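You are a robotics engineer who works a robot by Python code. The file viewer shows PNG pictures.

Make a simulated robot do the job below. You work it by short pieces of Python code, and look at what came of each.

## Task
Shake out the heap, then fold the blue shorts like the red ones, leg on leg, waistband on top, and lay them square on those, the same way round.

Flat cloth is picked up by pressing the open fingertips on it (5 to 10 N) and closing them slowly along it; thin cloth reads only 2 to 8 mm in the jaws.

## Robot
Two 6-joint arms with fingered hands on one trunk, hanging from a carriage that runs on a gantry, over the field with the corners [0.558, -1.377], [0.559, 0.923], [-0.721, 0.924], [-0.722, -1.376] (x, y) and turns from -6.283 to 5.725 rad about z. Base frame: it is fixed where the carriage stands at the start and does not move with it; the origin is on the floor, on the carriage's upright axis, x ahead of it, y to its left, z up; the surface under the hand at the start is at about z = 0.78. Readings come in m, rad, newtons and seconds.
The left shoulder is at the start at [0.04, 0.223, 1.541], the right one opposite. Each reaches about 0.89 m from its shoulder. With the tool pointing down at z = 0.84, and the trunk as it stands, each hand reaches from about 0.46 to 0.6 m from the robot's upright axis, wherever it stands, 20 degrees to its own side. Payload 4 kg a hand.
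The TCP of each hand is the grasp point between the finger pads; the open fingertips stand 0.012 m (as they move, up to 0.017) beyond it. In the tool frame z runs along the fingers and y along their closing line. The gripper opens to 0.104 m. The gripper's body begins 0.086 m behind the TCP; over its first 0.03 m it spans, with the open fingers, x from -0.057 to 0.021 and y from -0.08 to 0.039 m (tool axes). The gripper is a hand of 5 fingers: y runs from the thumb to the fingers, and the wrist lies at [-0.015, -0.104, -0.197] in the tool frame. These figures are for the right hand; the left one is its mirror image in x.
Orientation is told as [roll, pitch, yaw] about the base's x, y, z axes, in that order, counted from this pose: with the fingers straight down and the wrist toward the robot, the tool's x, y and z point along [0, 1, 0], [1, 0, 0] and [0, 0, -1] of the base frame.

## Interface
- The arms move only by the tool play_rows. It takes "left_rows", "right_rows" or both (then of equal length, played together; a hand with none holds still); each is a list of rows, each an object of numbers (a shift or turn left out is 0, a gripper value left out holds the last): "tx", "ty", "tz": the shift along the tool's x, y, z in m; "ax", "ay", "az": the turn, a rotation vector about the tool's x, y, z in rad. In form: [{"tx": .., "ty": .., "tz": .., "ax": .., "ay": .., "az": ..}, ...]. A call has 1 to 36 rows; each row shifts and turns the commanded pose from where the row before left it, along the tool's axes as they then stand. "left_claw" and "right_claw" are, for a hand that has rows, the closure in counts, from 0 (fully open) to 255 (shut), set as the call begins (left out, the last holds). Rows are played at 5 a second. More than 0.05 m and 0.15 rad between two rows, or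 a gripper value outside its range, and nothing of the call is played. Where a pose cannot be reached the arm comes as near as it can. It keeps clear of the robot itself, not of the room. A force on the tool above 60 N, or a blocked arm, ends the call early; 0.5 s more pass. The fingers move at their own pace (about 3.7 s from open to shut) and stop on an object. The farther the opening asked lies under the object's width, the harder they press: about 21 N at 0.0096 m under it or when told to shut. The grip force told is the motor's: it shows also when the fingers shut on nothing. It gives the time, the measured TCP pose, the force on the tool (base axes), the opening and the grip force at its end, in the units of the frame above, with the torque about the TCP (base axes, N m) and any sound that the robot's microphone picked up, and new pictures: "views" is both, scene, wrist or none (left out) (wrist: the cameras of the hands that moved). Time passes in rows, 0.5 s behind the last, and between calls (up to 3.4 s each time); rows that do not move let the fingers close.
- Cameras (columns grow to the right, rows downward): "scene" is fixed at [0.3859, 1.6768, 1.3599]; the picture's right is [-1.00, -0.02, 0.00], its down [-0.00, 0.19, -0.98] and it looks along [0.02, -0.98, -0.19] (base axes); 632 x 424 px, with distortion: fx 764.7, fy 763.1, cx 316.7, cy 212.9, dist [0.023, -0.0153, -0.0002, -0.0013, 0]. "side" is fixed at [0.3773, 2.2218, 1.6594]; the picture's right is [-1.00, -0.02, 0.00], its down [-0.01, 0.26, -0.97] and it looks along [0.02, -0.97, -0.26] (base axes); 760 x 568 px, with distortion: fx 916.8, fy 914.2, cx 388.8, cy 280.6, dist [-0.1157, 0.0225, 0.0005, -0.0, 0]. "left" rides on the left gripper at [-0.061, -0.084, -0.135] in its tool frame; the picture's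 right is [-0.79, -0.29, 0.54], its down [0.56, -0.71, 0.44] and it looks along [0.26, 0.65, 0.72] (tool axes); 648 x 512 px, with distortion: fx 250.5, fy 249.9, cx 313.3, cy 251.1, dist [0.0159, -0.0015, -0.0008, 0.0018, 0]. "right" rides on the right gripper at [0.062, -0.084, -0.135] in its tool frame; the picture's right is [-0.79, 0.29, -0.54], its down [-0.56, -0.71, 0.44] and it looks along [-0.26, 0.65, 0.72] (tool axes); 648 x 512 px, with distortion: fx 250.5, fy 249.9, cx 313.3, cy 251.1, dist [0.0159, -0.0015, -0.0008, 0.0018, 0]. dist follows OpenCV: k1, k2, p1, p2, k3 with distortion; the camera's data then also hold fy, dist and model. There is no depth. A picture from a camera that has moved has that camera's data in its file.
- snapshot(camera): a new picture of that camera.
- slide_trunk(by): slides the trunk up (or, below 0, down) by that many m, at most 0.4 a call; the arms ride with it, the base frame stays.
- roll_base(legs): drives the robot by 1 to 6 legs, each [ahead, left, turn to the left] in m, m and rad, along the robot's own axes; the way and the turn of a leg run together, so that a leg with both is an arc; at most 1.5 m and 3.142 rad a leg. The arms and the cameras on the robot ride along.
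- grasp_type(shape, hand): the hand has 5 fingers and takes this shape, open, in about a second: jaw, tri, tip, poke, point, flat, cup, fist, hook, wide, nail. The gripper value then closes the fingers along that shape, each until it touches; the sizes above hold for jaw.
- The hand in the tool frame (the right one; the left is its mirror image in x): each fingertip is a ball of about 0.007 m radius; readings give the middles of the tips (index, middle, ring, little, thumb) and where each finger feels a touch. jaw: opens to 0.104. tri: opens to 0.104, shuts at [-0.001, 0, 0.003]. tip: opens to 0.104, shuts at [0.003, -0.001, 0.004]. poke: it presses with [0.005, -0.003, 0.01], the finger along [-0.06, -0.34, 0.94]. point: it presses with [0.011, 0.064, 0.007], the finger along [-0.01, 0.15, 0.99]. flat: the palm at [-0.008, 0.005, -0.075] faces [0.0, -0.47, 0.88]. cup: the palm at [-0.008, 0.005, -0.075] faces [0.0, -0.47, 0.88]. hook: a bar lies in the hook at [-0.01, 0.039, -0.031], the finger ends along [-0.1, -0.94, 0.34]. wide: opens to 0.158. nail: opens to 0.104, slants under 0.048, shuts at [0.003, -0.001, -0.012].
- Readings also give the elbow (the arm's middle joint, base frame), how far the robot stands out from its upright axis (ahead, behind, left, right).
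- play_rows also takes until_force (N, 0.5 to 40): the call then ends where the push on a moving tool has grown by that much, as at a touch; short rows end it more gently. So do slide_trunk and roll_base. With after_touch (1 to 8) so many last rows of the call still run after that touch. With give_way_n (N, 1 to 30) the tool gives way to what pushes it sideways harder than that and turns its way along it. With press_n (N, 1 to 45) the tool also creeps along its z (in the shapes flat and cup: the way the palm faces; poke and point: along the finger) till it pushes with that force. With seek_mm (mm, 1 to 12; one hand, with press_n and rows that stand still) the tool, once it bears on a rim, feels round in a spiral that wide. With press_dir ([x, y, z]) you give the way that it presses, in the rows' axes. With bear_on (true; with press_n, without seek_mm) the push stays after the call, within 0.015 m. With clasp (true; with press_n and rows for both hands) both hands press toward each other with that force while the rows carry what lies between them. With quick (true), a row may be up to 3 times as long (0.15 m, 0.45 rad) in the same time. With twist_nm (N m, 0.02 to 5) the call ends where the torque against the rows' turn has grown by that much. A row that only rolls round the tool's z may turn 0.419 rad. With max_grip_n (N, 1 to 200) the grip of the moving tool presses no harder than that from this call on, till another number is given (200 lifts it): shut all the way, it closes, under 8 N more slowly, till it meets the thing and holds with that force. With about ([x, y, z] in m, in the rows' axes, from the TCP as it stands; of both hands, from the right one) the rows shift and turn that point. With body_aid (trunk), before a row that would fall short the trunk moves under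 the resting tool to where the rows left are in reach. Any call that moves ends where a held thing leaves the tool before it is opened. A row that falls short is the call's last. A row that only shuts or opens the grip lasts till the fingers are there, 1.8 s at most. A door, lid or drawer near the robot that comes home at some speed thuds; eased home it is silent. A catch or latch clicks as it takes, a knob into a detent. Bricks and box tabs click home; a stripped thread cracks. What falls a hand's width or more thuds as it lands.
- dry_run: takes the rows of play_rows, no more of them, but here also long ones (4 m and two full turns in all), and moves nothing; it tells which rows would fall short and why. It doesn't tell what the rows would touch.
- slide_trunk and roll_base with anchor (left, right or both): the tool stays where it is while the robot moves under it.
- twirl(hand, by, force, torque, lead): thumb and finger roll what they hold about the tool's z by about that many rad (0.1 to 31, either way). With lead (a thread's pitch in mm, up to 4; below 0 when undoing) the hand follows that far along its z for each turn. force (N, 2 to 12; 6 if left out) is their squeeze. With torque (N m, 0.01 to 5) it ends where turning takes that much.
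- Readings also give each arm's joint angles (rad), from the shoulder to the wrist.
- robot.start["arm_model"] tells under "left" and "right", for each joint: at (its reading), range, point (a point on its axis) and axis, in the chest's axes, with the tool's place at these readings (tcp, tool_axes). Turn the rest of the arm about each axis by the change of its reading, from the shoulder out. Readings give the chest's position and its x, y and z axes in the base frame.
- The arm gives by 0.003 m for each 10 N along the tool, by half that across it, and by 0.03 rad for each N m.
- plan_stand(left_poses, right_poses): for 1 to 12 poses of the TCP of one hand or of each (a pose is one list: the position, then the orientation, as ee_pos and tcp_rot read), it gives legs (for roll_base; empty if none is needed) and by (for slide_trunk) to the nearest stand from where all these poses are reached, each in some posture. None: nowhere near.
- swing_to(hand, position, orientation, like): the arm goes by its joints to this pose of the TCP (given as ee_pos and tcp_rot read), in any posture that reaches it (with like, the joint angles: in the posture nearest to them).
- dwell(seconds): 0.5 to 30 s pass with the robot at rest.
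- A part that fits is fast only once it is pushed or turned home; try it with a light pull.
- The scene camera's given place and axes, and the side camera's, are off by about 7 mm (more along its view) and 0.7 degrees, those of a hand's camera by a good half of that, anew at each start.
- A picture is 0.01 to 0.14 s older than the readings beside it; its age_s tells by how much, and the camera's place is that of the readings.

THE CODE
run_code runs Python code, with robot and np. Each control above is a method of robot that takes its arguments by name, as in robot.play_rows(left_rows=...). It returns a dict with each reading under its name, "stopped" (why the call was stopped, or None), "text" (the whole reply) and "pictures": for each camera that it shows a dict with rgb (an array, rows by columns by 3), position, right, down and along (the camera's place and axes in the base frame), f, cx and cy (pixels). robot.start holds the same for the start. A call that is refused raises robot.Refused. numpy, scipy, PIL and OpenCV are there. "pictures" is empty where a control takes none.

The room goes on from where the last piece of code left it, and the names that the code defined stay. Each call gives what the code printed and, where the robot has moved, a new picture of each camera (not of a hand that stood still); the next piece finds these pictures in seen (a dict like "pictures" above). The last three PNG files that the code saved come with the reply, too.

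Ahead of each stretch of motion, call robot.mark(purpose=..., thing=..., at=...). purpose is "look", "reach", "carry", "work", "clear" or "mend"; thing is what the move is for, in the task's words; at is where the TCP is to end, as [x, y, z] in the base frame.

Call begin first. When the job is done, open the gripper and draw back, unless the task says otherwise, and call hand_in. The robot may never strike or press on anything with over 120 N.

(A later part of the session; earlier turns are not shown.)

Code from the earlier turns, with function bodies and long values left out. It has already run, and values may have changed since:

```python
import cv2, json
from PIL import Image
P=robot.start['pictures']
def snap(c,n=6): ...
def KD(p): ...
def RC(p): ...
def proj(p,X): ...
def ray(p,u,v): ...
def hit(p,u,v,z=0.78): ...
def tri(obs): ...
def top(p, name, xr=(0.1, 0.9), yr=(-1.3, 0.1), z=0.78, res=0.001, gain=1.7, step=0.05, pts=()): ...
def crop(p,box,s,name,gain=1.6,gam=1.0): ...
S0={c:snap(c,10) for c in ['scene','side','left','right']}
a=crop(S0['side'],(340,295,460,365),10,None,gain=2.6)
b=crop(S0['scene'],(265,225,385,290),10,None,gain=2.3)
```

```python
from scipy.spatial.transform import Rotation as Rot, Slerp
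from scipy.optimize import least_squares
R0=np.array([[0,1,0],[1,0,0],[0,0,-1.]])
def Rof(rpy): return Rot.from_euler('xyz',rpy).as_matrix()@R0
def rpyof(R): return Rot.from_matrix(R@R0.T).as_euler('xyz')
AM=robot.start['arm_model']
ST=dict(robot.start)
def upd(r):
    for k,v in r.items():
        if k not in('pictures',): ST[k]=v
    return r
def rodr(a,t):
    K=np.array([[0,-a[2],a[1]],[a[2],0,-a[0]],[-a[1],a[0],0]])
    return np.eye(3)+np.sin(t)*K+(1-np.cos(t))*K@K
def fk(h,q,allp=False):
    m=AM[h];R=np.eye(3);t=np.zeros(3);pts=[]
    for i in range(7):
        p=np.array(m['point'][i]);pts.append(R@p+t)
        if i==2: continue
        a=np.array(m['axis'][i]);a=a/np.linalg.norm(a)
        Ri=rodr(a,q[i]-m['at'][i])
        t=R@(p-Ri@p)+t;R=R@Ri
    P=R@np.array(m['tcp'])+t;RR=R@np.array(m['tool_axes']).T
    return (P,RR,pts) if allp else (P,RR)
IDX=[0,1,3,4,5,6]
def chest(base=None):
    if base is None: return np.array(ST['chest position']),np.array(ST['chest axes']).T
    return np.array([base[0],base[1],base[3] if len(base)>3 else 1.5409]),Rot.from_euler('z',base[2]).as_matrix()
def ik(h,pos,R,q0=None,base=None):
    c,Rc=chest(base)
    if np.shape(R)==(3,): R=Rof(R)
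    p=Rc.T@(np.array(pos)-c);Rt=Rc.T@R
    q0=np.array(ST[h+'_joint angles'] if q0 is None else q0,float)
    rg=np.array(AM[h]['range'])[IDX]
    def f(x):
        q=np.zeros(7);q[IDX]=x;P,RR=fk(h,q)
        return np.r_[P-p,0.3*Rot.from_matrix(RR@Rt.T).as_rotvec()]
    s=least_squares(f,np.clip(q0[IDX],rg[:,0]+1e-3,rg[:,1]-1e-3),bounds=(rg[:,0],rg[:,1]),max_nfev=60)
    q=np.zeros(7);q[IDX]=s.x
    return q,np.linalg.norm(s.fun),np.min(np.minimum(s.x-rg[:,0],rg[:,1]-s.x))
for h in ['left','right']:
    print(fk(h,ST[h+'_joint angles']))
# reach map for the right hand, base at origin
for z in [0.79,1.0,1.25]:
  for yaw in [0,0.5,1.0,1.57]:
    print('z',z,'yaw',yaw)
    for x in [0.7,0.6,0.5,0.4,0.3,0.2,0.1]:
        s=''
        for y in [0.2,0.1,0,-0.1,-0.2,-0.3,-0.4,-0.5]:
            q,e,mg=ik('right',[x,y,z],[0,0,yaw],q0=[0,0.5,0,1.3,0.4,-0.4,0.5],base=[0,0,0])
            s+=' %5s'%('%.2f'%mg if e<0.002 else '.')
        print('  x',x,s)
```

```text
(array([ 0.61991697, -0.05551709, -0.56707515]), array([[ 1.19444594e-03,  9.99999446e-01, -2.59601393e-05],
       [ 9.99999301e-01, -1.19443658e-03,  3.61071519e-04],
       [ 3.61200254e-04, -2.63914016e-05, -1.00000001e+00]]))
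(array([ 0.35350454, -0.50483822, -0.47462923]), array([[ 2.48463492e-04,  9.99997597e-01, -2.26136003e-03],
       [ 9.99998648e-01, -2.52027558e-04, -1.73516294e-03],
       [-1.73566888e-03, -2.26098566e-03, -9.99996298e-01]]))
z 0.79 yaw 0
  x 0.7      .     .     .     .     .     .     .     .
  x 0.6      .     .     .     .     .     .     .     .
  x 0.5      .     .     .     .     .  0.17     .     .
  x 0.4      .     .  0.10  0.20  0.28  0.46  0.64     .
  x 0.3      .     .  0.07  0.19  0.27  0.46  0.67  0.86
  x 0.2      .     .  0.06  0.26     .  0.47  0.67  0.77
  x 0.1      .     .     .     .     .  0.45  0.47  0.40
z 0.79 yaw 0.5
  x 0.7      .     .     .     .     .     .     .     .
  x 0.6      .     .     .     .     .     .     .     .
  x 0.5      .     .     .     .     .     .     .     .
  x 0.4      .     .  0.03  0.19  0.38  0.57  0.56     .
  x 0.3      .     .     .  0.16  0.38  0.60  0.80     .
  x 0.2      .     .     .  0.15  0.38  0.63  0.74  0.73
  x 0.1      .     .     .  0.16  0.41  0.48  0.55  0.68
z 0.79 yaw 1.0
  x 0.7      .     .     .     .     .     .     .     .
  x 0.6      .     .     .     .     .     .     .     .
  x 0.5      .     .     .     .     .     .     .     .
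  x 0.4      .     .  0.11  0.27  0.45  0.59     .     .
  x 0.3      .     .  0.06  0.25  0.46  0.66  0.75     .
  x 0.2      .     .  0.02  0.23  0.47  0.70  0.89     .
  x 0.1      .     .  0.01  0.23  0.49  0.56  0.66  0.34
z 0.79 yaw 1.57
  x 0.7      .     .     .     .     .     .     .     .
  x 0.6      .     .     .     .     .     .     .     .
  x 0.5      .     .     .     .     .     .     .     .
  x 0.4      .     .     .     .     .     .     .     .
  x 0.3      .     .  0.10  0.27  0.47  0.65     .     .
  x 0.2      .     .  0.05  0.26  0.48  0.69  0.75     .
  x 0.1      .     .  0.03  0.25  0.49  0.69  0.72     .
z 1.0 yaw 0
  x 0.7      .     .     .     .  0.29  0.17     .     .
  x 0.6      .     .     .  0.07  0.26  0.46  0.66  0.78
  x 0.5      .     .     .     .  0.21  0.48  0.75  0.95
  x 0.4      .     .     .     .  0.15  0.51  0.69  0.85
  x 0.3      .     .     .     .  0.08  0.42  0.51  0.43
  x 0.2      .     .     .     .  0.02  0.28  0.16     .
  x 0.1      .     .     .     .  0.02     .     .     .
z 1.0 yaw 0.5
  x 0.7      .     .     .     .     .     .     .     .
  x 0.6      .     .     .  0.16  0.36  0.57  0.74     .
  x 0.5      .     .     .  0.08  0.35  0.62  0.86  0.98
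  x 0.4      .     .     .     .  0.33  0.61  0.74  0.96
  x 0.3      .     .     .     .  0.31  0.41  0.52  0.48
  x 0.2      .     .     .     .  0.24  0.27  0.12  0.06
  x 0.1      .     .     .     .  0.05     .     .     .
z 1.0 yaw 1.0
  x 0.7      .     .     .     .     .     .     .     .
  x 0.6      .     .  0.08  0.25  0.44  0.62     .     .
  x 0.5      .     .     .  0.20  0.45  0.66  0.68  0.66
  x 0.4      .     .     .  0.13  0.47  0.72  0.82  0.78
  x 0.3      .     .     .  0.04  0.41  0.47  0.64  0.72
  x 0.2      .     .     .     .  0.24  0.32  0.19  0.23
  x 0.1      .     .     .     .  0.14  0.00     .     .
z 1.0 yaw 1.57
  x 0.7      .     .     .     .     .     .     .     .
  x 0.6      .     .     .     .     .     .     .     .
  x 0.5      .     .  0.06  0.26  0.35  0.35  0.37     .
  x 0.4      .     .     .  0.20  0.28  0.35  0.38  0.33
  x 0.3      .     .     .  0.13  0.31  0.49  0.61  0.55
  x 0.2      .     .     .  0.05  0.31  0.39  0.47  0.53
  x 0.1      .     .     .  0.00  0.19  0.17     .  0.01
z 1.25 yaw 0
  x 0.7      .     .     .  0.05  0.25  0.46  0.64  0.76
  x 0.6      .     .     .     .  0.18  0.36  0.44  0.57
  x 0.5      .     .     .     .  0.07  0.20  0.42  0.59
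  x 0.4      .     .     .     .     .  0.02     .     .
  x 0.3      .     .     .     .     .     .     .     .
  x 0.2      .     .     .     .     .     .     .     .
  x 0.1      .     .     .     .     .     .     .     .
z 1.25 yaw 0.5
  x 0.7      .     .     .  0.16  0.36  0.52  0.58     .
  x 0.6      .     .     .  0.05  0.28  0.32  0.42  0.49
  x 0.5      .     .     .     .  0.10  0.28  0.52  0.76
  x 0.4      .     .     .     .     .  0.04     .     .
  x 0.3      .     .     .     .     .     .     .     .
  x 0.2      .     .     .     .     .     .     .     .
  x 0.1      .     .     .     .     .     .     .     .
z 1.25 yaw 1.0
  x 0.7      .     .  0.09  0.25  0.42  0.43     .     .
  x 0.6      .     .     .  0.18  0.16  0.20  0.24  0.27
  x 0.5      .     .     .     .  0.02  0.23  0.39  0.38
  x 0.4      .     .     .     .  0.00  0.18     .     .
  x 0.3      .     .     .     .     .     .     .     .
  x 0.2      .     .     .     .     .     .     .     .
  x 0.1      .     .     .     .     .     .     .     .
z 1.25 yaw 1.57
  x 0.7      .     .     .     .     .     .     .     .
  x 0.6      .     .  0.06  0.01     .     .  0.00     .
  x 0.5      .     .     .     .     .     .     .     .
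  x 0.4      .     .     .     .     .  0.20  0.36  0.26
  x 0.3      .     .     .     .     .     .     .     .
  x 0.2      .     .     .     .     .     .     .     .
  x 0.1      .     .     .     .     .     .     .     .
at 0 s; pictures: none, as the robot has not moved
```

```python
from scipy.interpolate import PchipInterpolator, CubicSpline
def pose(h): return np.array(ST[h+'_ee_pos'],float),Rof(ST[h+'_tcp_rot'])
def asR(r): return Rof(r) if np.shape(r)==(3,) else np.array(r)
def path(h,wps,n,ease=True,ts=None,start=None):
    """smooth path through waypoints [(pos,rpy or None)], n poses"""
    p0,Rs=pose(h) if start is None else (np.array(start[0],float),asR(start[1]))
    Ps=[p0];RR=[Rs]
    for p,r in wps:
        Ps.append(np.array(p,float));RR.append(RR[-1] if r is None else asR(r))
    Ps=np.array(Ps)
    if ts is None:
        d=[max(np.linalg.norm(Ps[i+1]-Ps[i]),0.3*Rot.from_matrix(RR[i+1]@RR[i].T).magnitude(),1e-4) for i in range(len(wps))]
        ts=np.r_[0,np.cumsum(d)]
    ts=np.array(ts,float);ts=ts/ts[-1]
    u=np.arange(1,n+1)/n
    if ease: u=0.5*u+0.5*(3*u*u-2*u**3)
    u=np.clip(u,0,1)
    pp=PchipInterpolator(ts,Ps)(u); rr=Slerp(ts,Rot.from_matrix(np.array(RR)))(u).as_matrix()
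    return list(zip(pp,rr))
def rows(h,poses,start=None):
    p,R=pose(h) if start is None else (np.array(start[0],float),asR(start[1]))
    out=[]
    for p1,R1 in poses:
        R1=asR(R1);t=R.T@(p1-p);a=Rot.from_matrix(R.T@R1).as_rotvec()
        out.append(dict(zip(['tx','ty','tz','ax','ay','az'],[float(x) for x in np.r_[t,a]])))
        p,R=np.array(p1),R1
    return out
def chk(h,poses,base=None,q0=None,v=True):
    q=np.array(ST[h+'_joint angles'] if q0 is None else q0);es=[];ms=[];dq=[]
    for p,R in poses:
        q1,e,m=ik(h,p,asR(R),q,base);es.append(e);ms.append(m);dq.append(np.abs(q1-q).max());q=q1
    if v: print(h,'maxerr %.4f minmargin %.2f maxdq %.2f'%(max(es),min(ms),max(dq)),'qend',np.round(q,2))
    return q,max(es),min(ms)
def show(r=None):
    for h in ['left','right']:
        print(h,ST[h+'_ee_pos'],ST[h+'_tcp_rot'],'F',ST[h+'_wrist_force'],'gap',ST[h+'_finger_gap'],'grip',ST[h+'_grip_force'])
    print('t',ST['time_s'],'base',ST['robot x, y, heading'],'chest',ST['chest position'],'stopped',ST['stopped'])
def play(L=None,R=None,**kw):
    a={}
    if L is not None: a['left_rows']=rows('left',L)
    if R is not None: a['right_rows']=rows('right',R)
    r=upd(robot.play_rows(**a,**kw)); show(); return r
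for pit in [-0.5,-0.9]:
 for z in [1.25,1.4]:
  for yaw in [0,0.4]:
    print('pitch',pit,'z',z,'yaw',yaw)
    for x in [0.8,0.7,0.6,0.5,0.4]:
        s=''
        for y in [0,-0.1,-0.2,-0.3,-0.4]:
            q,e,mg=ik('right',[x,y,z],[0,pit,yaw],q0=[0,0.5,0,1.3,0.4,-0.4,0.5],base=[0,0,0,1.6])
            s+=' %5s'%('%.2f'%mg if e<0.002 else '.')
        print('  x',x,s)
print(robot.start['text'])
```

```text
pitch -0.5 z 1.25 yaw 0
  x 0.8   0.05  0.13  0.28  0.45  0.63
  x 0.7      .  0.01  0.23  0.47  0.71
  x 0.6      .     .  0.15  0.51  0.73
  x 0.5      .     .  0.04  0.34  0.46
  x 0.4      .     .     .  0.11     .
pitch -0.5 z 1.25 yaw 0.4
  x 0.8   0.08  0.24  0.42  0.60     .
  x 0.7      .  0.18  0.42  0.66  0.87
  x 0.6      .  0.08  0.42  0.68  0.83
  x 0.5      .     .  0.30  0.37  0.52
  x 0.4      .     .  0.04  0.18     .
pitch -0.5 z 1.4 yaw 0
  x 0.8      .  0.08  0.26  0.46  0.65
  x 0.7      .     .  0.20  0.49  0.77
  x 0.6      .     .  0.09  0.43  0.50
  x 0.5      .     .     .  0.08     .
  x 0.4      .     .     .     .     .
pitch -0.5 z 1.4 yaw 0.4
  x 0.8   0.04  0.22  0.41  0.61  0.67
  x 0.7      .  0.13  0.42  0.70  0.89
  x 0.6      .  0.00  0.42  0.47  0.62
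  x 0.5      .     .  0.07  0.14     .
  x 0.4      .     .     .     .     .
pitch -0.9 z 1.25 yaw 0
  x 0.8   0.04  0.29     .  0.48  0.72
  x 0.7   0.05  0.25  0.26  0.47  0.71
  x 0.6      .     .  0.17  0.50  0.79
  x 0.5      .     .     .  0.57  0.20
  x 0.4      .     .  0.19     .  0.25
pitch -0.9 z 1.25 yaw 0.4
  x 0.8   0.18  0.33  0.52  0.42     .
  x 0.7   0.03  0.25  0.51  0.76  0.95
  x 0.6      .  0.19  0.52  0.73  0.73
  x 0.5      .  0.12  0.37  0.45     .
  x 0.4      .  0.07  0.51  0.47  0.23
pitch -0.9 z 1.4 yaw 0
  x 0.8   0.00  0.09  0.25  0.46  0.68
  x 0.7      .     .  0.18  0.49  0.78
  x 0.6      .     .  0.07  0.42  0.54
  x 0.5      .     .     .  0.13     .
  x 0.4      .     .     .  0.03     .
pitch -0.9 z 1.4 yaw 0.4
  x 0.8   0.05  0.25  0.47  0.68  0.84
  x 0.7      .  0.17  0.48  0.78  1.00
  x 0.6      .  0.05  0.38  0.46  0.61
  x 0.5      .     .  0.07  0.24     .
  x 0.4      .     .     .     .     .
time_s: 0.0
left_ee_pos: [0.6199, -0.0554, 0.9738]
left_tcp_rot: [0.0, 0.0, 0.0]
left_wrist_force: [0.0, 0.0, 0.0]
left_ft_torque: [0.0, 0.0, 0.0]
left_finger_gap: 0.1035
left_grip_force: 0.0
left_shape: jaw
left_fingertips: [[-0.0113, 0.0571, 0.0036], [0.0104, 0.0594, 0.0038], [0.031, 0.0592, -0.0002], [0.0553, 0.0551, -0.0173], [-0.0003, -0.0594, 0.0022]]
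left_joint angles: [0.679, -0.34, 0.0, 0.552, 2.574, 0.668, -2.667]
left_elbow: [0.267, 0.108, 1.307]
right_ee_pos: [0.3539, -0.5043, 1.0664]
right_tcp_rot: [0.0, 0.0, 0.0]
right_wrist_force: [0.0, 0.0, 0.0]
right_ft_torque: [0.0, 0.0, 0.0]
right_finger_gap: 0.1037
right_grip_force: 0.0
right_shape: jaw
right_fingertips: [[0.011, 0.0572, 0.0027], [-0.0094, 0.0591, 0.0037], [-0.0309, 0.059, -0.0001], [-0.0551, 0.0546, -0.018], [0.0, -0.059, 0.0024]]
right_joint angles: [-0.73, 1.161, 0.0, 1.897, 0.431, -0.443, 0.759]
right_elbow: [-0.029, -0.538, 1.418]
trunk travel left (down, up): [-0.714, 0.086]
robot x, y, heading: [0.0025, 0.0008, -0.008]
stands out: [0.7, 0.1, 0.29, 0.61]
chest position: [0.0, -0.0, 1.5409]
chest axes: [[1.0, 0.0, 0.0], [0.0, 1.0, 0.0], [0.0, 0.0, 1.0]]
at 0 s; pictures: none, as the robot has not moved
```

```python
print(fk('left',ST['right_joint angles']))
np.set_printoptions(precision=3,suppress=True,linewidth=160)
for q0 in ([0,0.5,0,1.3,0.4,-0.6,0.5],[0,0.5,0,1.3,-2.0,0.6,2.0],[0,0.5,0,1.3,2.0,0.6,-2.0],[0,0.5,0,1.3,0,0.6,0]):
  print('seed',q0)
  for pos,r in [([0.3,0.2,0.79],[0,0,0]),([0.45,0.2,0.79],[0,0,0]),([0.35,0.2,0.79],[0,0,-0.5]),([0.35,0.2,0.79],[0,0,-1.0]),([0.3,0.2,0.79],[0,0,-1.5]),([0.35,0.25,1.0],[0,0,-1.2]),([0.6,0.2,1.35],[0,-0.6,-0.3]),([0.6,0.2,1.0],[0,-0.3,-0.3])]:
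    q,e,m=ik('left',pos,r,q0,base=[0,0,0]); print('  ',pos,r,q,'%.3f %.2f'%(e,m))
```

```text
(array([ 0.35343477,  0.50477209, -0.47473299]), array([[-3.18872080e-04,  9.99997569e-01, -2.25388639e-03],
       [ 9.99998584e-01,  3.22702804e-04,  1.69927746e-03],
       [ 1.70016039e-03, -2.25334135e-03, -9.99996096e-01]]))
seed [0, 0.5, 0, 1.3, 0.4, -0.6, 0.5]
   [0.3, 0.2, 0.79] [0, 0, 0] [-0.287 -0.134  0.     1.118 -0.417 -0.197  0.302] 0.000 0.27
   [0.45, 0.2, 0.79] [0, 0, 0] [ 0.161 -0.1    0.     0.616 -0.604 -0.156  0.552] 0.000 0.30
   [0.35, 0.2, 0.79] [0, 0, -0.5] [-0.122 -0.025  0.     1.177  0.551 -0.543 -0.912] 0.000 0.38
   [0.35, 0.2, 0.79] [0, 0, -1.0] [-0.001  0.054  0.     1.079  0.808 -0.862 -1.467] 0.000 0.46
   [0.3, 0.2, 0.79] [0, 0, -1.5] [ 0.007  0.069  0.     1.062  0.795 -1.159 -1.865] 0.000 0.47
   [0.35, 0.25, 1.0] [0, 0, -1.2] [-0.193  0.301  0.     1.932  0.87  -1.418 -1.094] 0.000 0.58
   [0.6, 0.2, 1.35] [0, -0.6, -0.3] [ 0.382 -0.048  0.     2.135  0.261 -1.304 -0.206] 0.000 0.35
   [0.6, 0.2, 1.0] [0, -0.3, -0.3] [ 0.219 -0.045  0.     1.349  0.335 -0.678 -0.474] 0.000 0.36
seed [0, 0.5, 0, 1.3, -2.0, 0.6, 2.0]
   [0.3, 0.2, 0.79] [0, 0, 0] [-0.288  0.107  0.     1.143 -2.841  0.216  2.933] 0.000 0.02
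   [0.45, 0.2, 0.79] [0, 0, 0] [ 0.159  0.083  0.     0.654 -2.722  0.181  2.767] 0.000 0.14
   [0.35, 0.2, 0.79] [0, 0, -0.5] [-0.098  0.112  0.     0.833 -1.877  0.398  1.565] 0.000 0.51
   [0.35, 0.2, 0.79] [0, 0, -1.0] [ 0.037  0.165  0.     0.674 -1.9    0.732  1.18 ] 0.000 0.57
   [0.3, 0.2, 0.79] [0, 0, -1.5] [ 0.046  0.197  0.     0.672 -2.074  1.018  0.9  ] 0.000 0.60
   [0.35, 0.25, 1.0] [0, 0, -1.2] [-0.167  0.501  0.     1.57  -1.999  1.215  1.769] 0.000 0.79
   [0.6, 0.2, 1.35] [0, -0.6, -0.3] [ 0.396  0.433  0.     1.912 -2.456  1.029  3.002] 0.012 0.00
   [0.6, 0.2, 1.0] [0, -0.3, -0.3] [ 0.233  0.173  0.     1.11  -2.333  0.529  2.345] 0.000 0.53
seed [0, 0.5, 0, 1.3, 2.0, 0.6, -2.0]
   [0.3, 0.2, 0.79] [0, 0, 0] [-0.294  0.046  0.     1.219  2.862  0.254 -2.837] 0.033 0.00
   [0.45, 0.2, 0.79] [0, 0, 0] [ 0.199  0.037  0.     0.672  2.862  0.206 -2.856] 0.032 0.00
   [0.35, 0.2, 0.79] [0, 0, -0.5] [-0.122 -0.025  0.     1.177  0.551 -0.543 -0.912] 0.000 0.38
   [0.35, 0.2, 0.79] [0, 0, -1.0] [-0.001  0.054  0.     1.079  0.808 -0.862 -1.467] 0.000 0.46
   [0.3, 0.2, 0.79] [0, 0, -1.5] [ 0.007  0.069  0.     1.062  0.795 -1.159 -1.865] 0.000 0.47
   [0.35, 0.25, 1.0] [0, 0, -1.2] [-0.193  0.301  0.     1.932  0.87  -1.418 -1.094] 0.000 0.58
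   [0.6, 0.2, 1.35] [0, -0.6, -0.3] [-0.705  2.566  0.     2.228  2.368  0.907 -0.166] 0.096 0.00
   [0.6, 0.2, 1.0] [0, -0.3, -0.3] [ 0.219 -0.045  0.     1.349  0.335 -0.678 -0.474] 0.000 0.36
seed [0, 0.5, 0, 1.3, 0, 0.6, 0]
   [0.3, 0.2, 0.79] [0, 0, 0] [-0.287 -0.134  0.     1.118 -0.417 -0.197  0.302] 0.000 0.27
   [0.45, 0.2, 0.79] [0, 0, 0] [ 0.161 -0.1    0.     0.616 -0.604 -0.156  0.552] 0.000 0.30
   [0.35, 0.2, 0.79] [0, 0, -0.5] [-0.098  0.112  0.     0.833 -1.877  0.398  1.565] 0.000 0.51
   [0.35, 0.2, 0.79] [0, 0, -1.0] [ 0.037  0.165  0.     0.674 -1.9    0.732  1.18 ] 0.000 0.57
   [0.3, 0.2, 0.79] [0, 0, -1.5] [ 0.046  0.197  0.     0.672 -2.074  1.018  0.9  ] 0.000 0.60
   [0.35, 0.25, 1.0] [0, 0, -1.2] [-0.167  0.501  0.     1.57  -1.999  1.215  1.769] 0.000 0.79
   [0.6, 0.2, 1.35] [0, -0.6, -0.3] [ 0.396  0.433  0.     1.912 -2.456  1.029  3.002] 0.012 0.00
   [0.6, 0.2, 1.0] [0, -0.3, -0.3] [ 0.233  0.173  0.     1.11  -2.333  0.529  2.345] 0.000 0.53
at 0 s; pictures: none, as the robot has not moved
```

```python
q=ST['left_joint angles']
for s in np.linspace(0,1,14):
    q,e,m=ik('left',ST['left_ee_pos'],[0,0,0],q,base=[0.05*s,-0.52*s,0]);print(round(-0.52*s,2),q,'%.3f %.2f'%(e,m))
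q,e,m=ik('left',[0.48,-0.13,0.94],[0,0,-1.3],[0,0.3,0,1.3,0.8,-1.2,-1.2],base=[0.05,-0.52,0]);print(q,e,m)
q,e,m=ik('left',[0.38,-0.25,0.79],[0,0,-1.5],[0,0.3,0,1.3,0.8,-1.2,-1.2],base=[0.05,-0.52,0]);print(q,e,m)
```

```text
-0.0 [ 0.678 -0.34   0.     0.553  2.574  0.668 -2.666] 0.000 0.06
-0.04 [ 0.547 -0.284  0.     0.792  2.712  0.736 -2.843] 0.000 0.12
-0.08 [ 0.475 -0.222  0.     0.925  2.826  0.775 -2.951] 0.000 0.04
-0.12 [ 0.429 -0.174  0.     1.011  2.862  0.806 -2.986] 0.010 0.00
-0.16 [ 0.396 -0.132  0.     1.073  2.862  0.829 -2.989] 0.025 0.00
-0.2 [ 0.371 -0.088  0.     1.119  2.862  0.843 -2.986] 0.040 0.00
-0.24 [ 0.353 -0.042  0.     1.148  2.862  0.849 -2.978] 0.056 0.00
-0.28 [ 0.339  0.007  0.     1.162  2.862  0.844 -2.965] 0.071 0.00
-0.32 [ 0.331  0.057  0.     1.161  2.862  0.828 -2.948] 0.085 0.00
-0.36 [ 0.328  0.108  0.     1.143  2.862  0.8   -2.927] 0.100 0.00
-0.4 [ 0.331  0.16   0.     1.106  2.862  0.756 -2.903] 0.114 0.00
-0.44 [ 0.343  0.213  0.     1.045  2.862  0.695 -2.878] 0.127 0.00
-0.48 [ 0.376  0.265  0.     0.937  2.862  0.607 -2.854] 0.139 0.00
-0.52 [ 0.837  0.326  0.     0.035  2.862  0.192 -2.943] 0.134 0.00
[ 0.224  0.467  0.     1.153  1.115 -1.4   -1.595] 1.9917864545295432e-10 0.6075659410079959
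[ 0.167  0.19   0.     0.821  0.931 -1.172 -1.995] 1.5629097912738673e-10 0.5910901168624716
at 0 s; pictures: none, as the robot has not moved
```

```python
robot.mark(purpose="reach",thing="heap (blue shorts)",at=[0.38,-0.25,0.80])
r=upd(robot.roll_base(legs=[[0.05,-0.52,0.008]]));show()
S1={c:snap(c,10) for c in ['scene','side','left','right']}
top(S1['right'],'a.png',xr=(0.25,0.85),yr=(-1.25,-0.55),z=0.81,res=0.0006)
top(S1['left'],'b.png')
```

```text
left [0.6726, -0.5669, 0.9738] [0.0, 0.0, 0.009] F [-0.1, -0.3, 0.1] gap 0.1035 grip 0.1
right [0.4103, -1.0183, 1.0664] [0.0, 0.0, 0.009] F [0.0, -0.1, 0.0] gap 0.1037 grip 0.0
t 3.2 base [0.0565, -0.5205, 0.012] chest [0.0522, -0.5169, 1.5408] stopped None
at 3 s; pictures: scene, right, left, side, a.png, b.png
```

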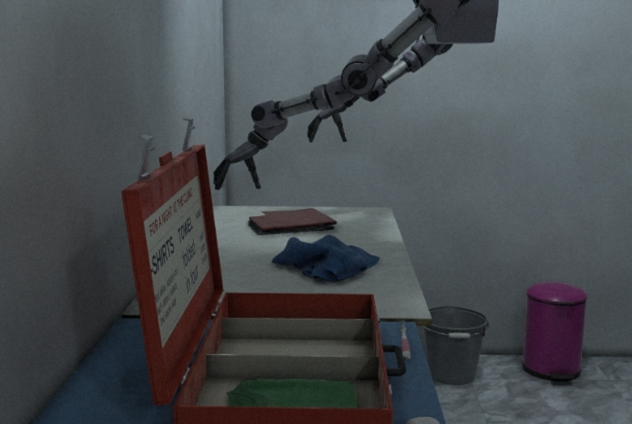

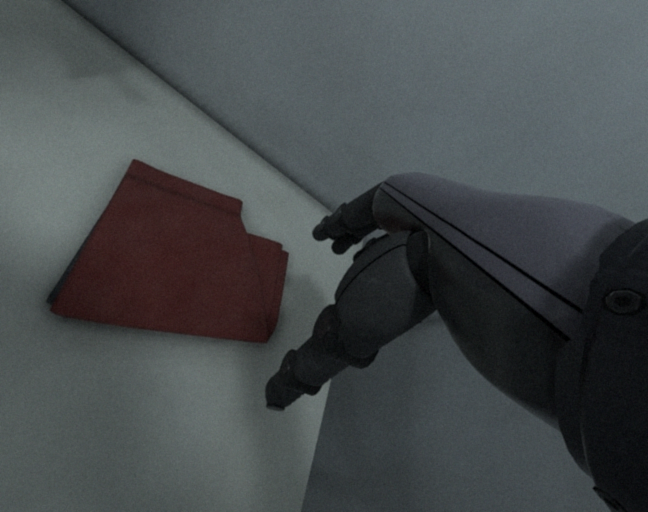

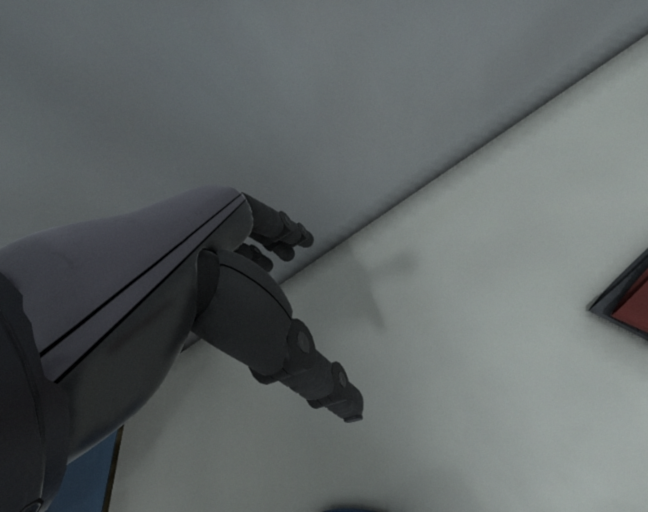

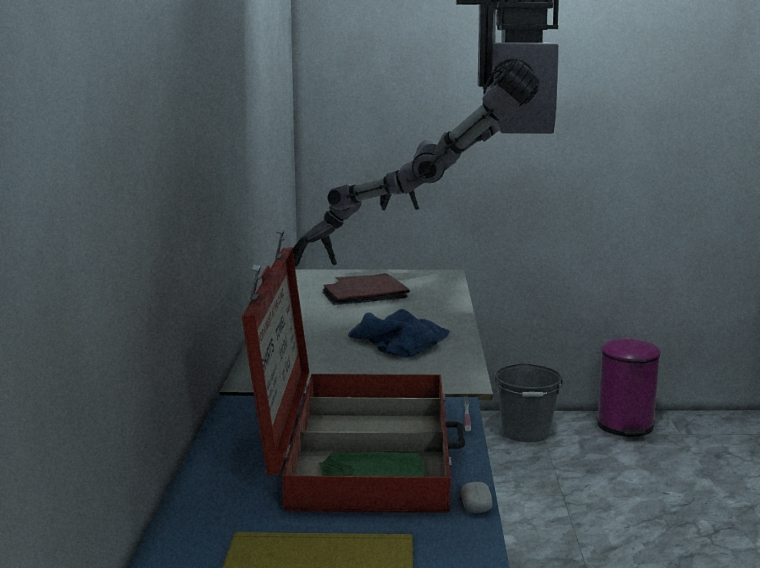

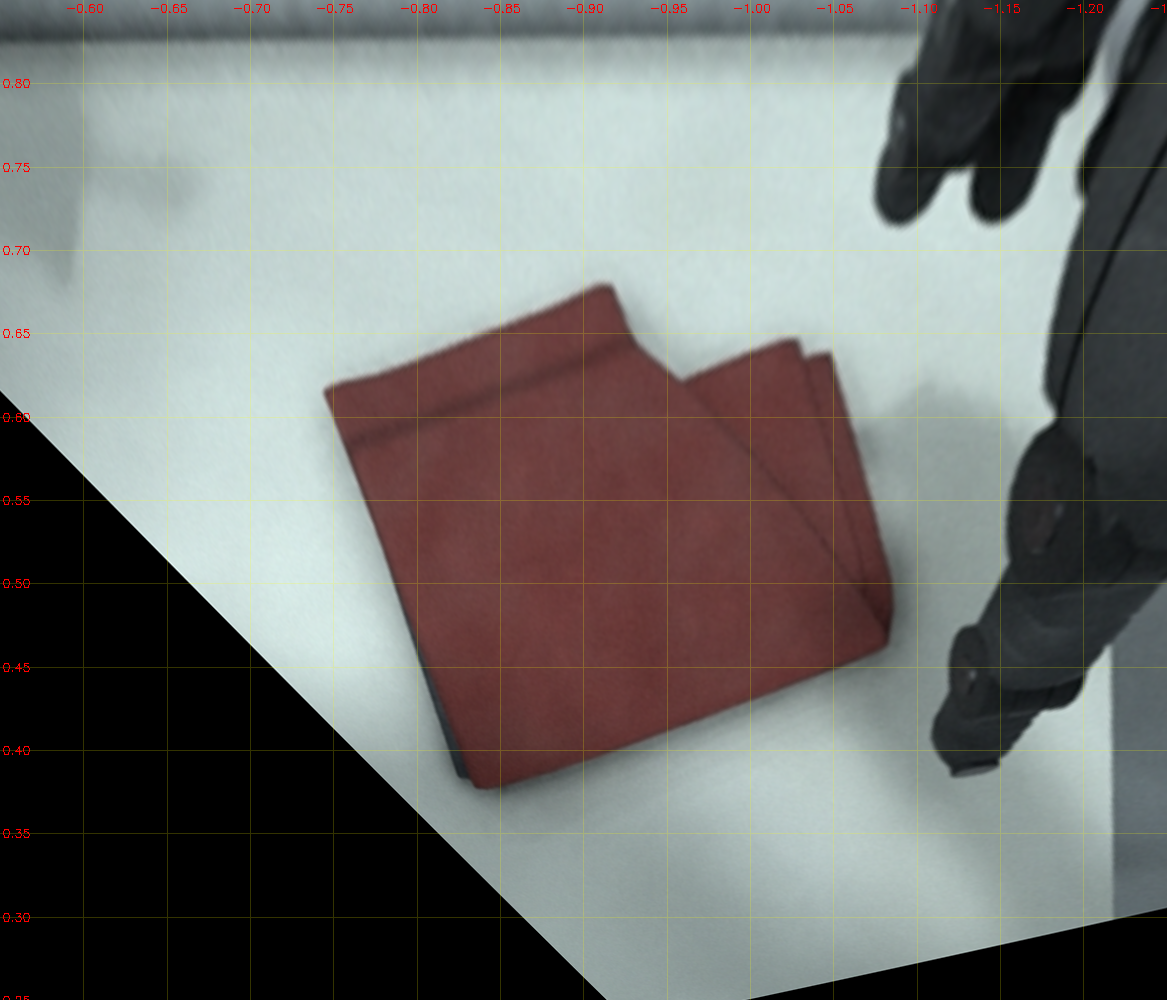

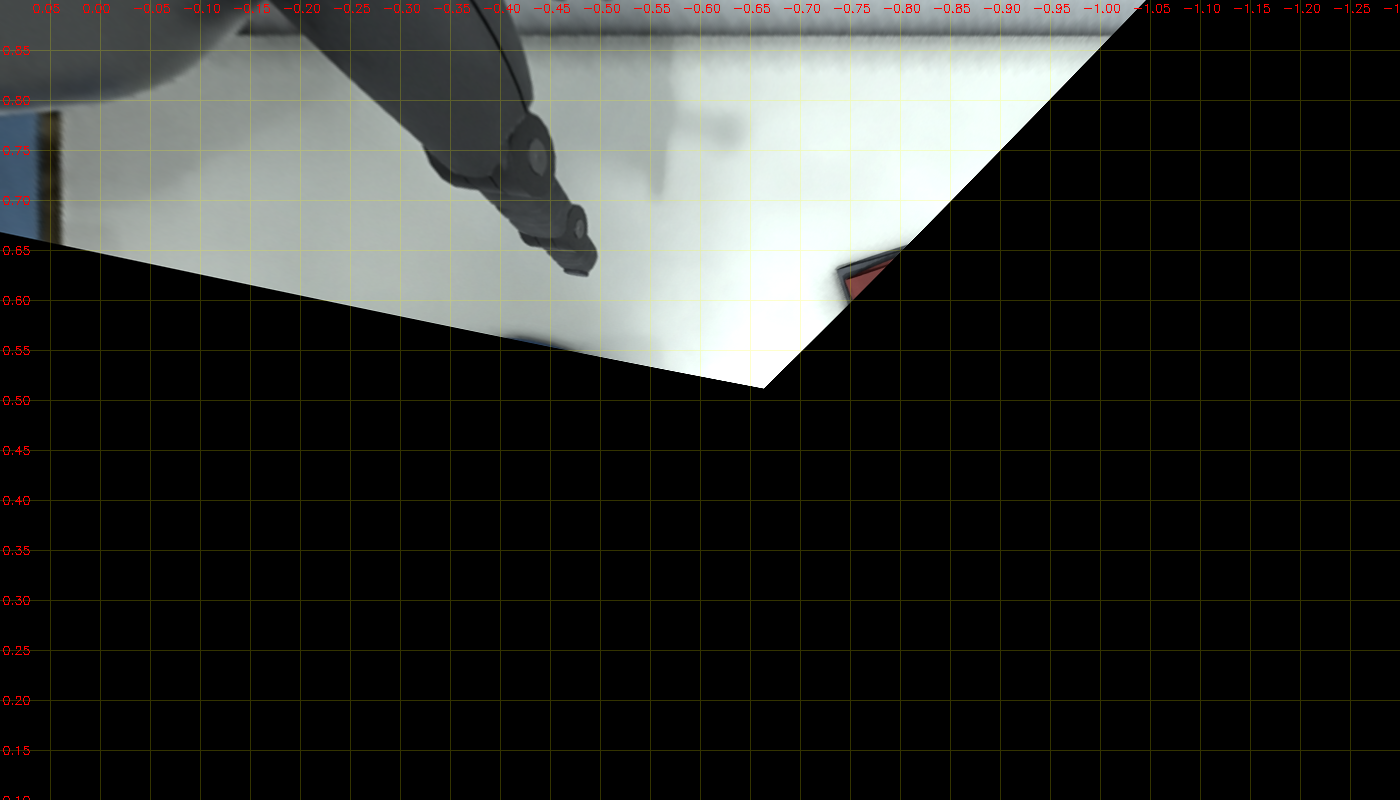

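```python
print(tri([(S0['right'],384,425.5),(S1['right'],67,318.5)]))
print(tri([(S0['right'],465,421.5),(S1['right'],266,342)]))
print(tri([(S0['right'],443,334.3),(S1['right'],281,243.5)]))
tgt=[0.47,-0.14,0.95];rp=[0,0,-1.35]
q,e,m=ik('left',tgt,rp,[0,0.3,0,1.3,0.8,-1.2,-1.2]);print(q,e,m)
robot.mark(purpose="reach",thing="waistband of the blue shorts",at=tgt)
r=upd(robot.swing_to(hand='left',position=tgt,orientation=rp,like=[float(x) for x in q]));show();print(ST['left_joint angles'])
S2=snap('left',10)
crop(S2,(0,0,648,512),2,'a.png',gain=2.4)
```

```text
(array([ 0.381, -0.849,  0.795]), [array([-0.1,  1.2]), array([ 1.3, -1.5])])
(array([ 0.468, -1.084,  0.803]), [array([-0.1,  1.1]), array([ 0.6, -1.4])])
(array([ 0.657, -1.028,  0.8  ]), [array([-0.2,  0.3]), array([ 0.2, -0.4])])
[ 0.177  0.46   0.     1.264  1.104 -1.445 -1.569] 5.063130805314088e-14 0.5617701918553224
left [0.4698, -0.1397, 0.9497] [-0.002, 0.002, -1.354] F [0.4, 0.0, 0.0] gap 0.1037 grip 0.1
right [0.4106, -1.0186, 1.0664] [0.0, 0.0, 0.009] F [0.1, 0.1, -0.1] gap 0.1037 grip 0.0
t 6.4 base [0.0566, -0.5209, 0.012] chest [0.0523, -0.5173, 1.5408] stopped None
[0.178, 0.459, 0.0, 1.262, 1.101, -1.449, -1.573]
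at 6 s; pictures: scene, left, side, a.png
```

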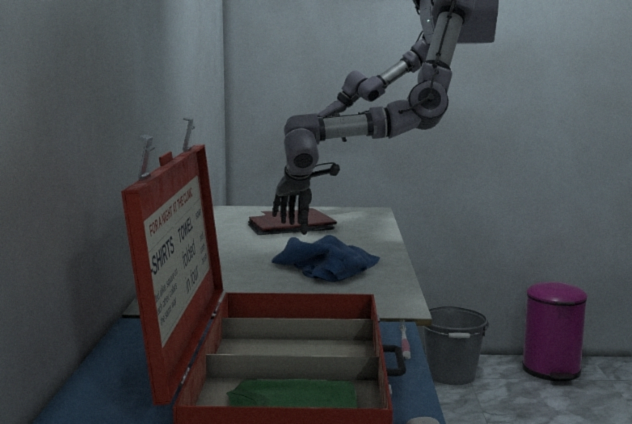

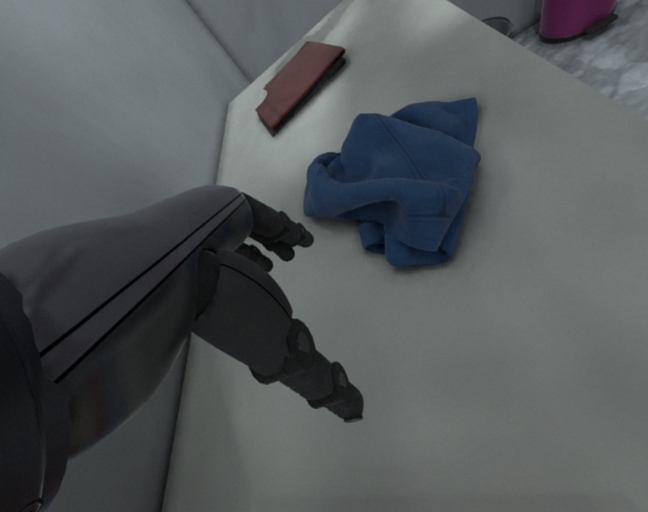

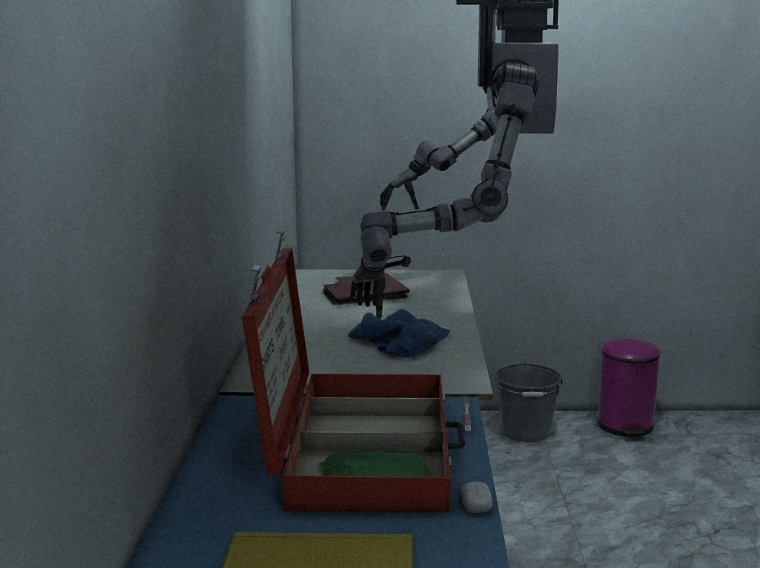

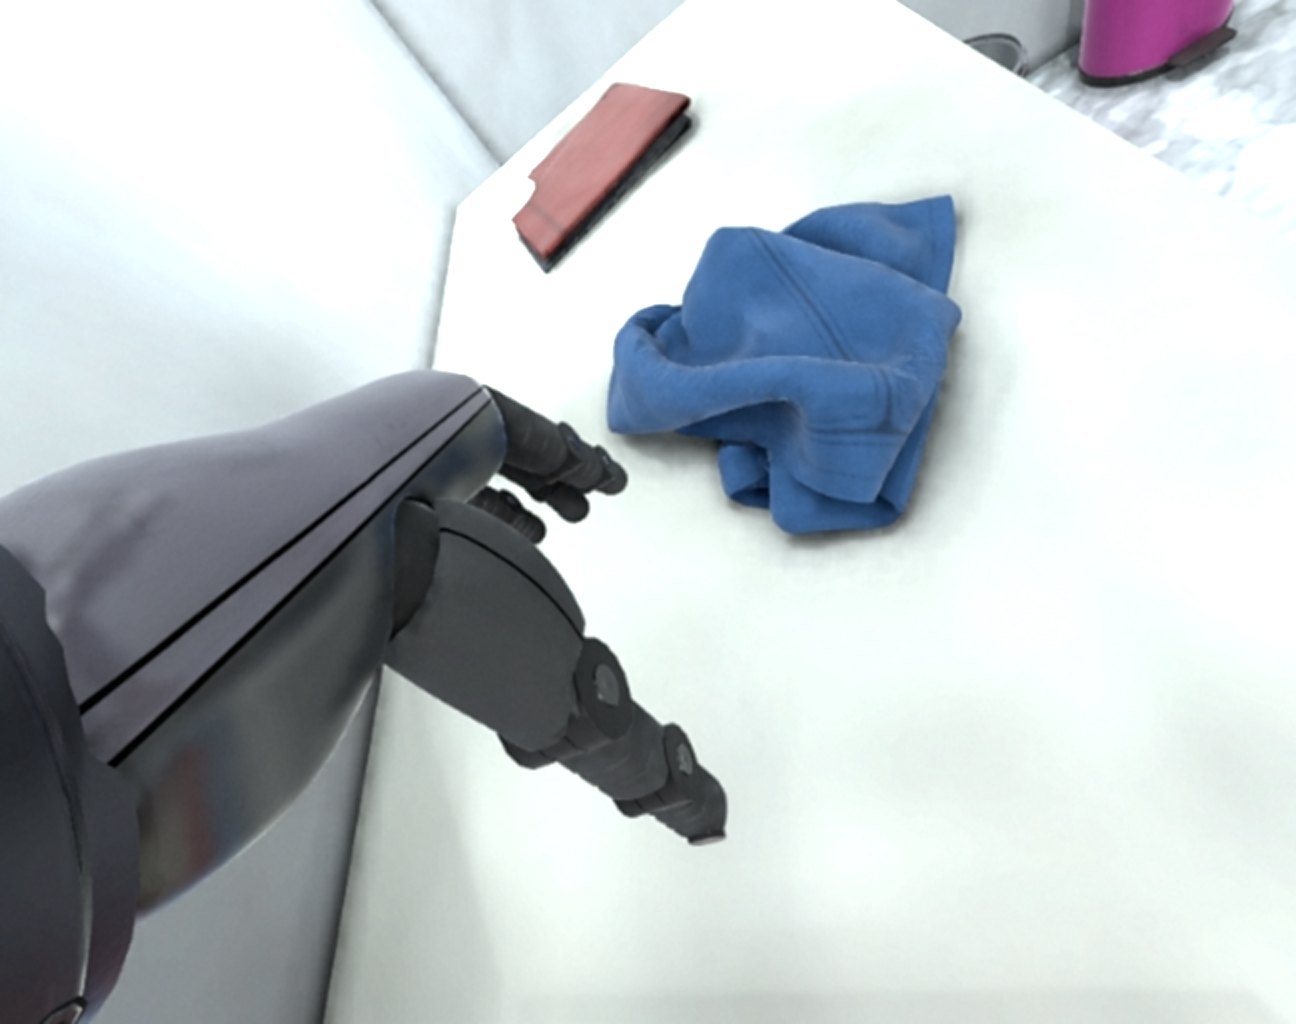

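```python
S2=snap('left',30)
crop(S2,(295,85,495,280),6,'a.png',gain=2.8)
top(S2,'b.png',xr=(0.2,0.62),yr=(-0.58,-0.12),z=0.80,res=0.0004,gain=2.6)
```

```text
at 6 s; pictures: a.png, b.png
```

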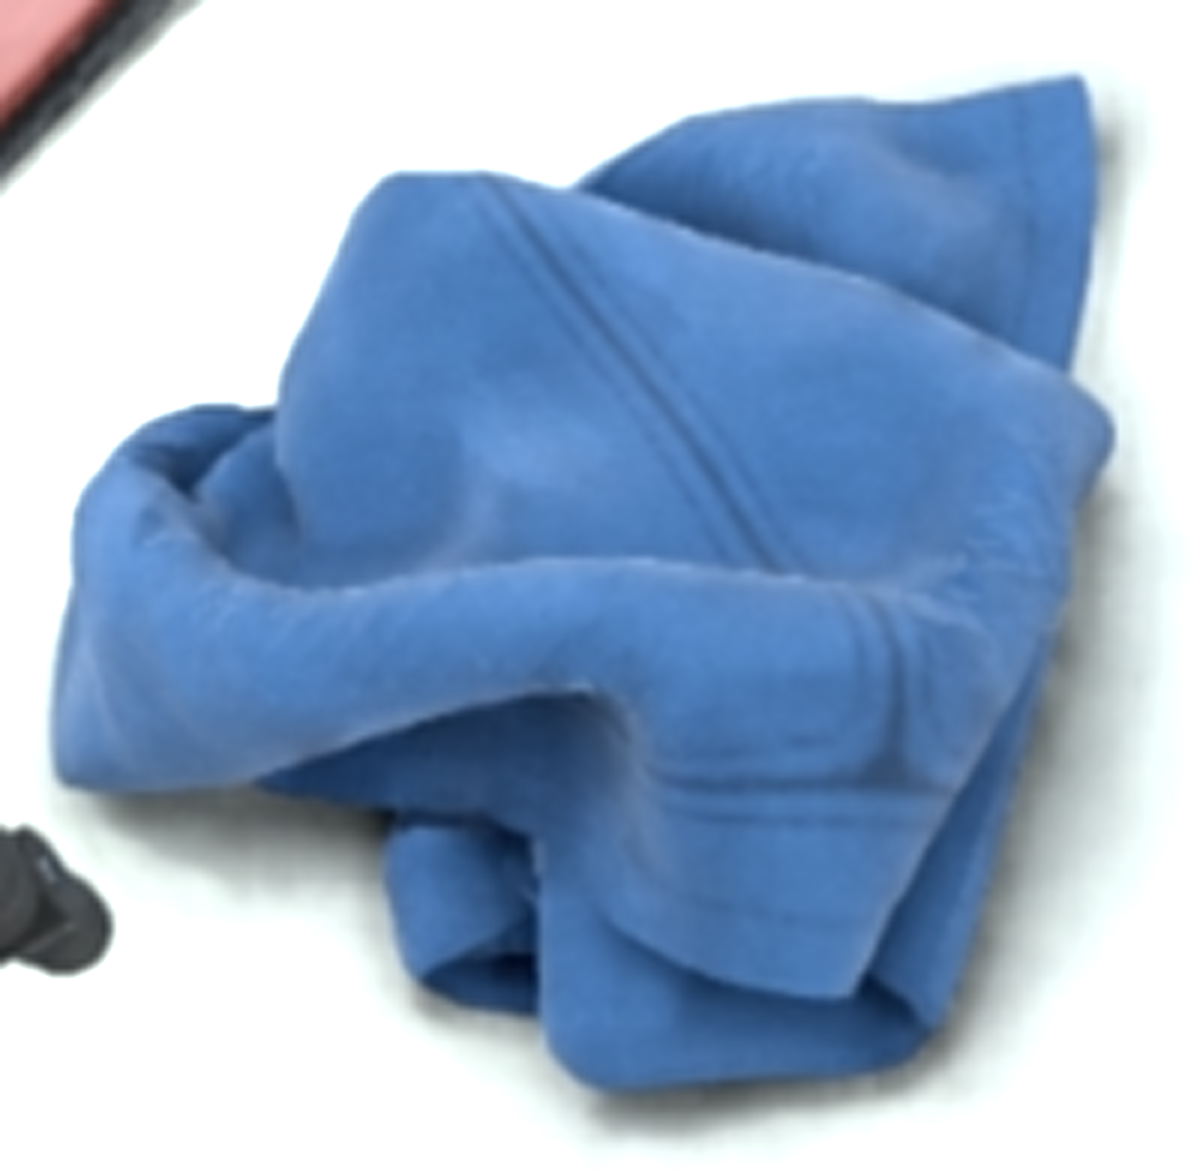

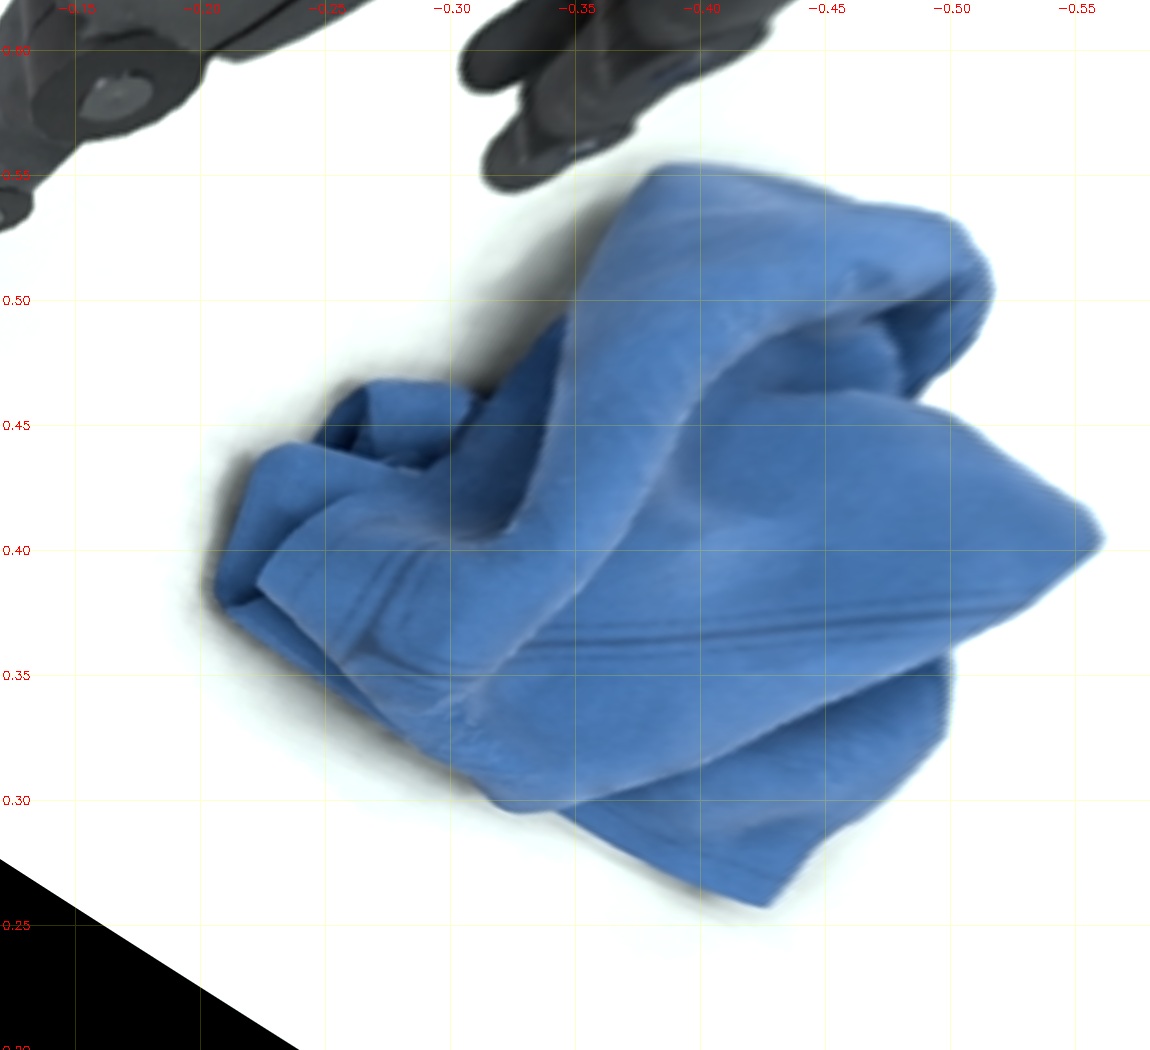

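```python
def tips(h,st=None):
    st=ST if st is None else st
    p=np.array(st[h+'_ee_pos']);R=Rof(st[h+'_tcp_rot'])
    return p+np.array(st[h+'_fingertips'])@R.T
F2={c:snap(c,12) for c in ['scene','side']}
def over(p,box,s,name,pts,gain=2.0):
    im=crop(p,box,s,None,gain=gain)
    for i,X in enumerate(pts):
        u=proj(p,np.array(X));c=((u-[box[0],box[1]]+0.5)*s-0.5).round().astype(int)
        cv2.circle(im,(int(c[0]),int(c[1])),5,(255,0,0),1);cv2.putText(im,str(i),(int(c[0])+6,int(c[1])),0,0.5,(255,0,0),1)
    if name: Image.fromarray(im).save(name)
    return im
hem,res=tri([(S0['right'],110,416.5),(S2,475,97.3)]);print(hem,res)
rc,res=tri([(S1['right'],134,159.5),(S2,272,128)]);print(rc,res)
pts=list(tips('left'))+list(tips('right'))+[hem,rc]
over(F2['scene'],(235,100,405,290),6,'a.png',pts)
over(F2['side'],(310,180,480,365),6,'b.png',pts)
```

```text
[ 0.255 -0.439  0.789] [array([-3.2,  2.7]), array([-2.7,  1.1])]
[ 0.619 -0.743  0.803] [array([-0.4,  0.6]), array([-0.4, -0. ])]
at 6 s; pictures: a.png, b.png
```

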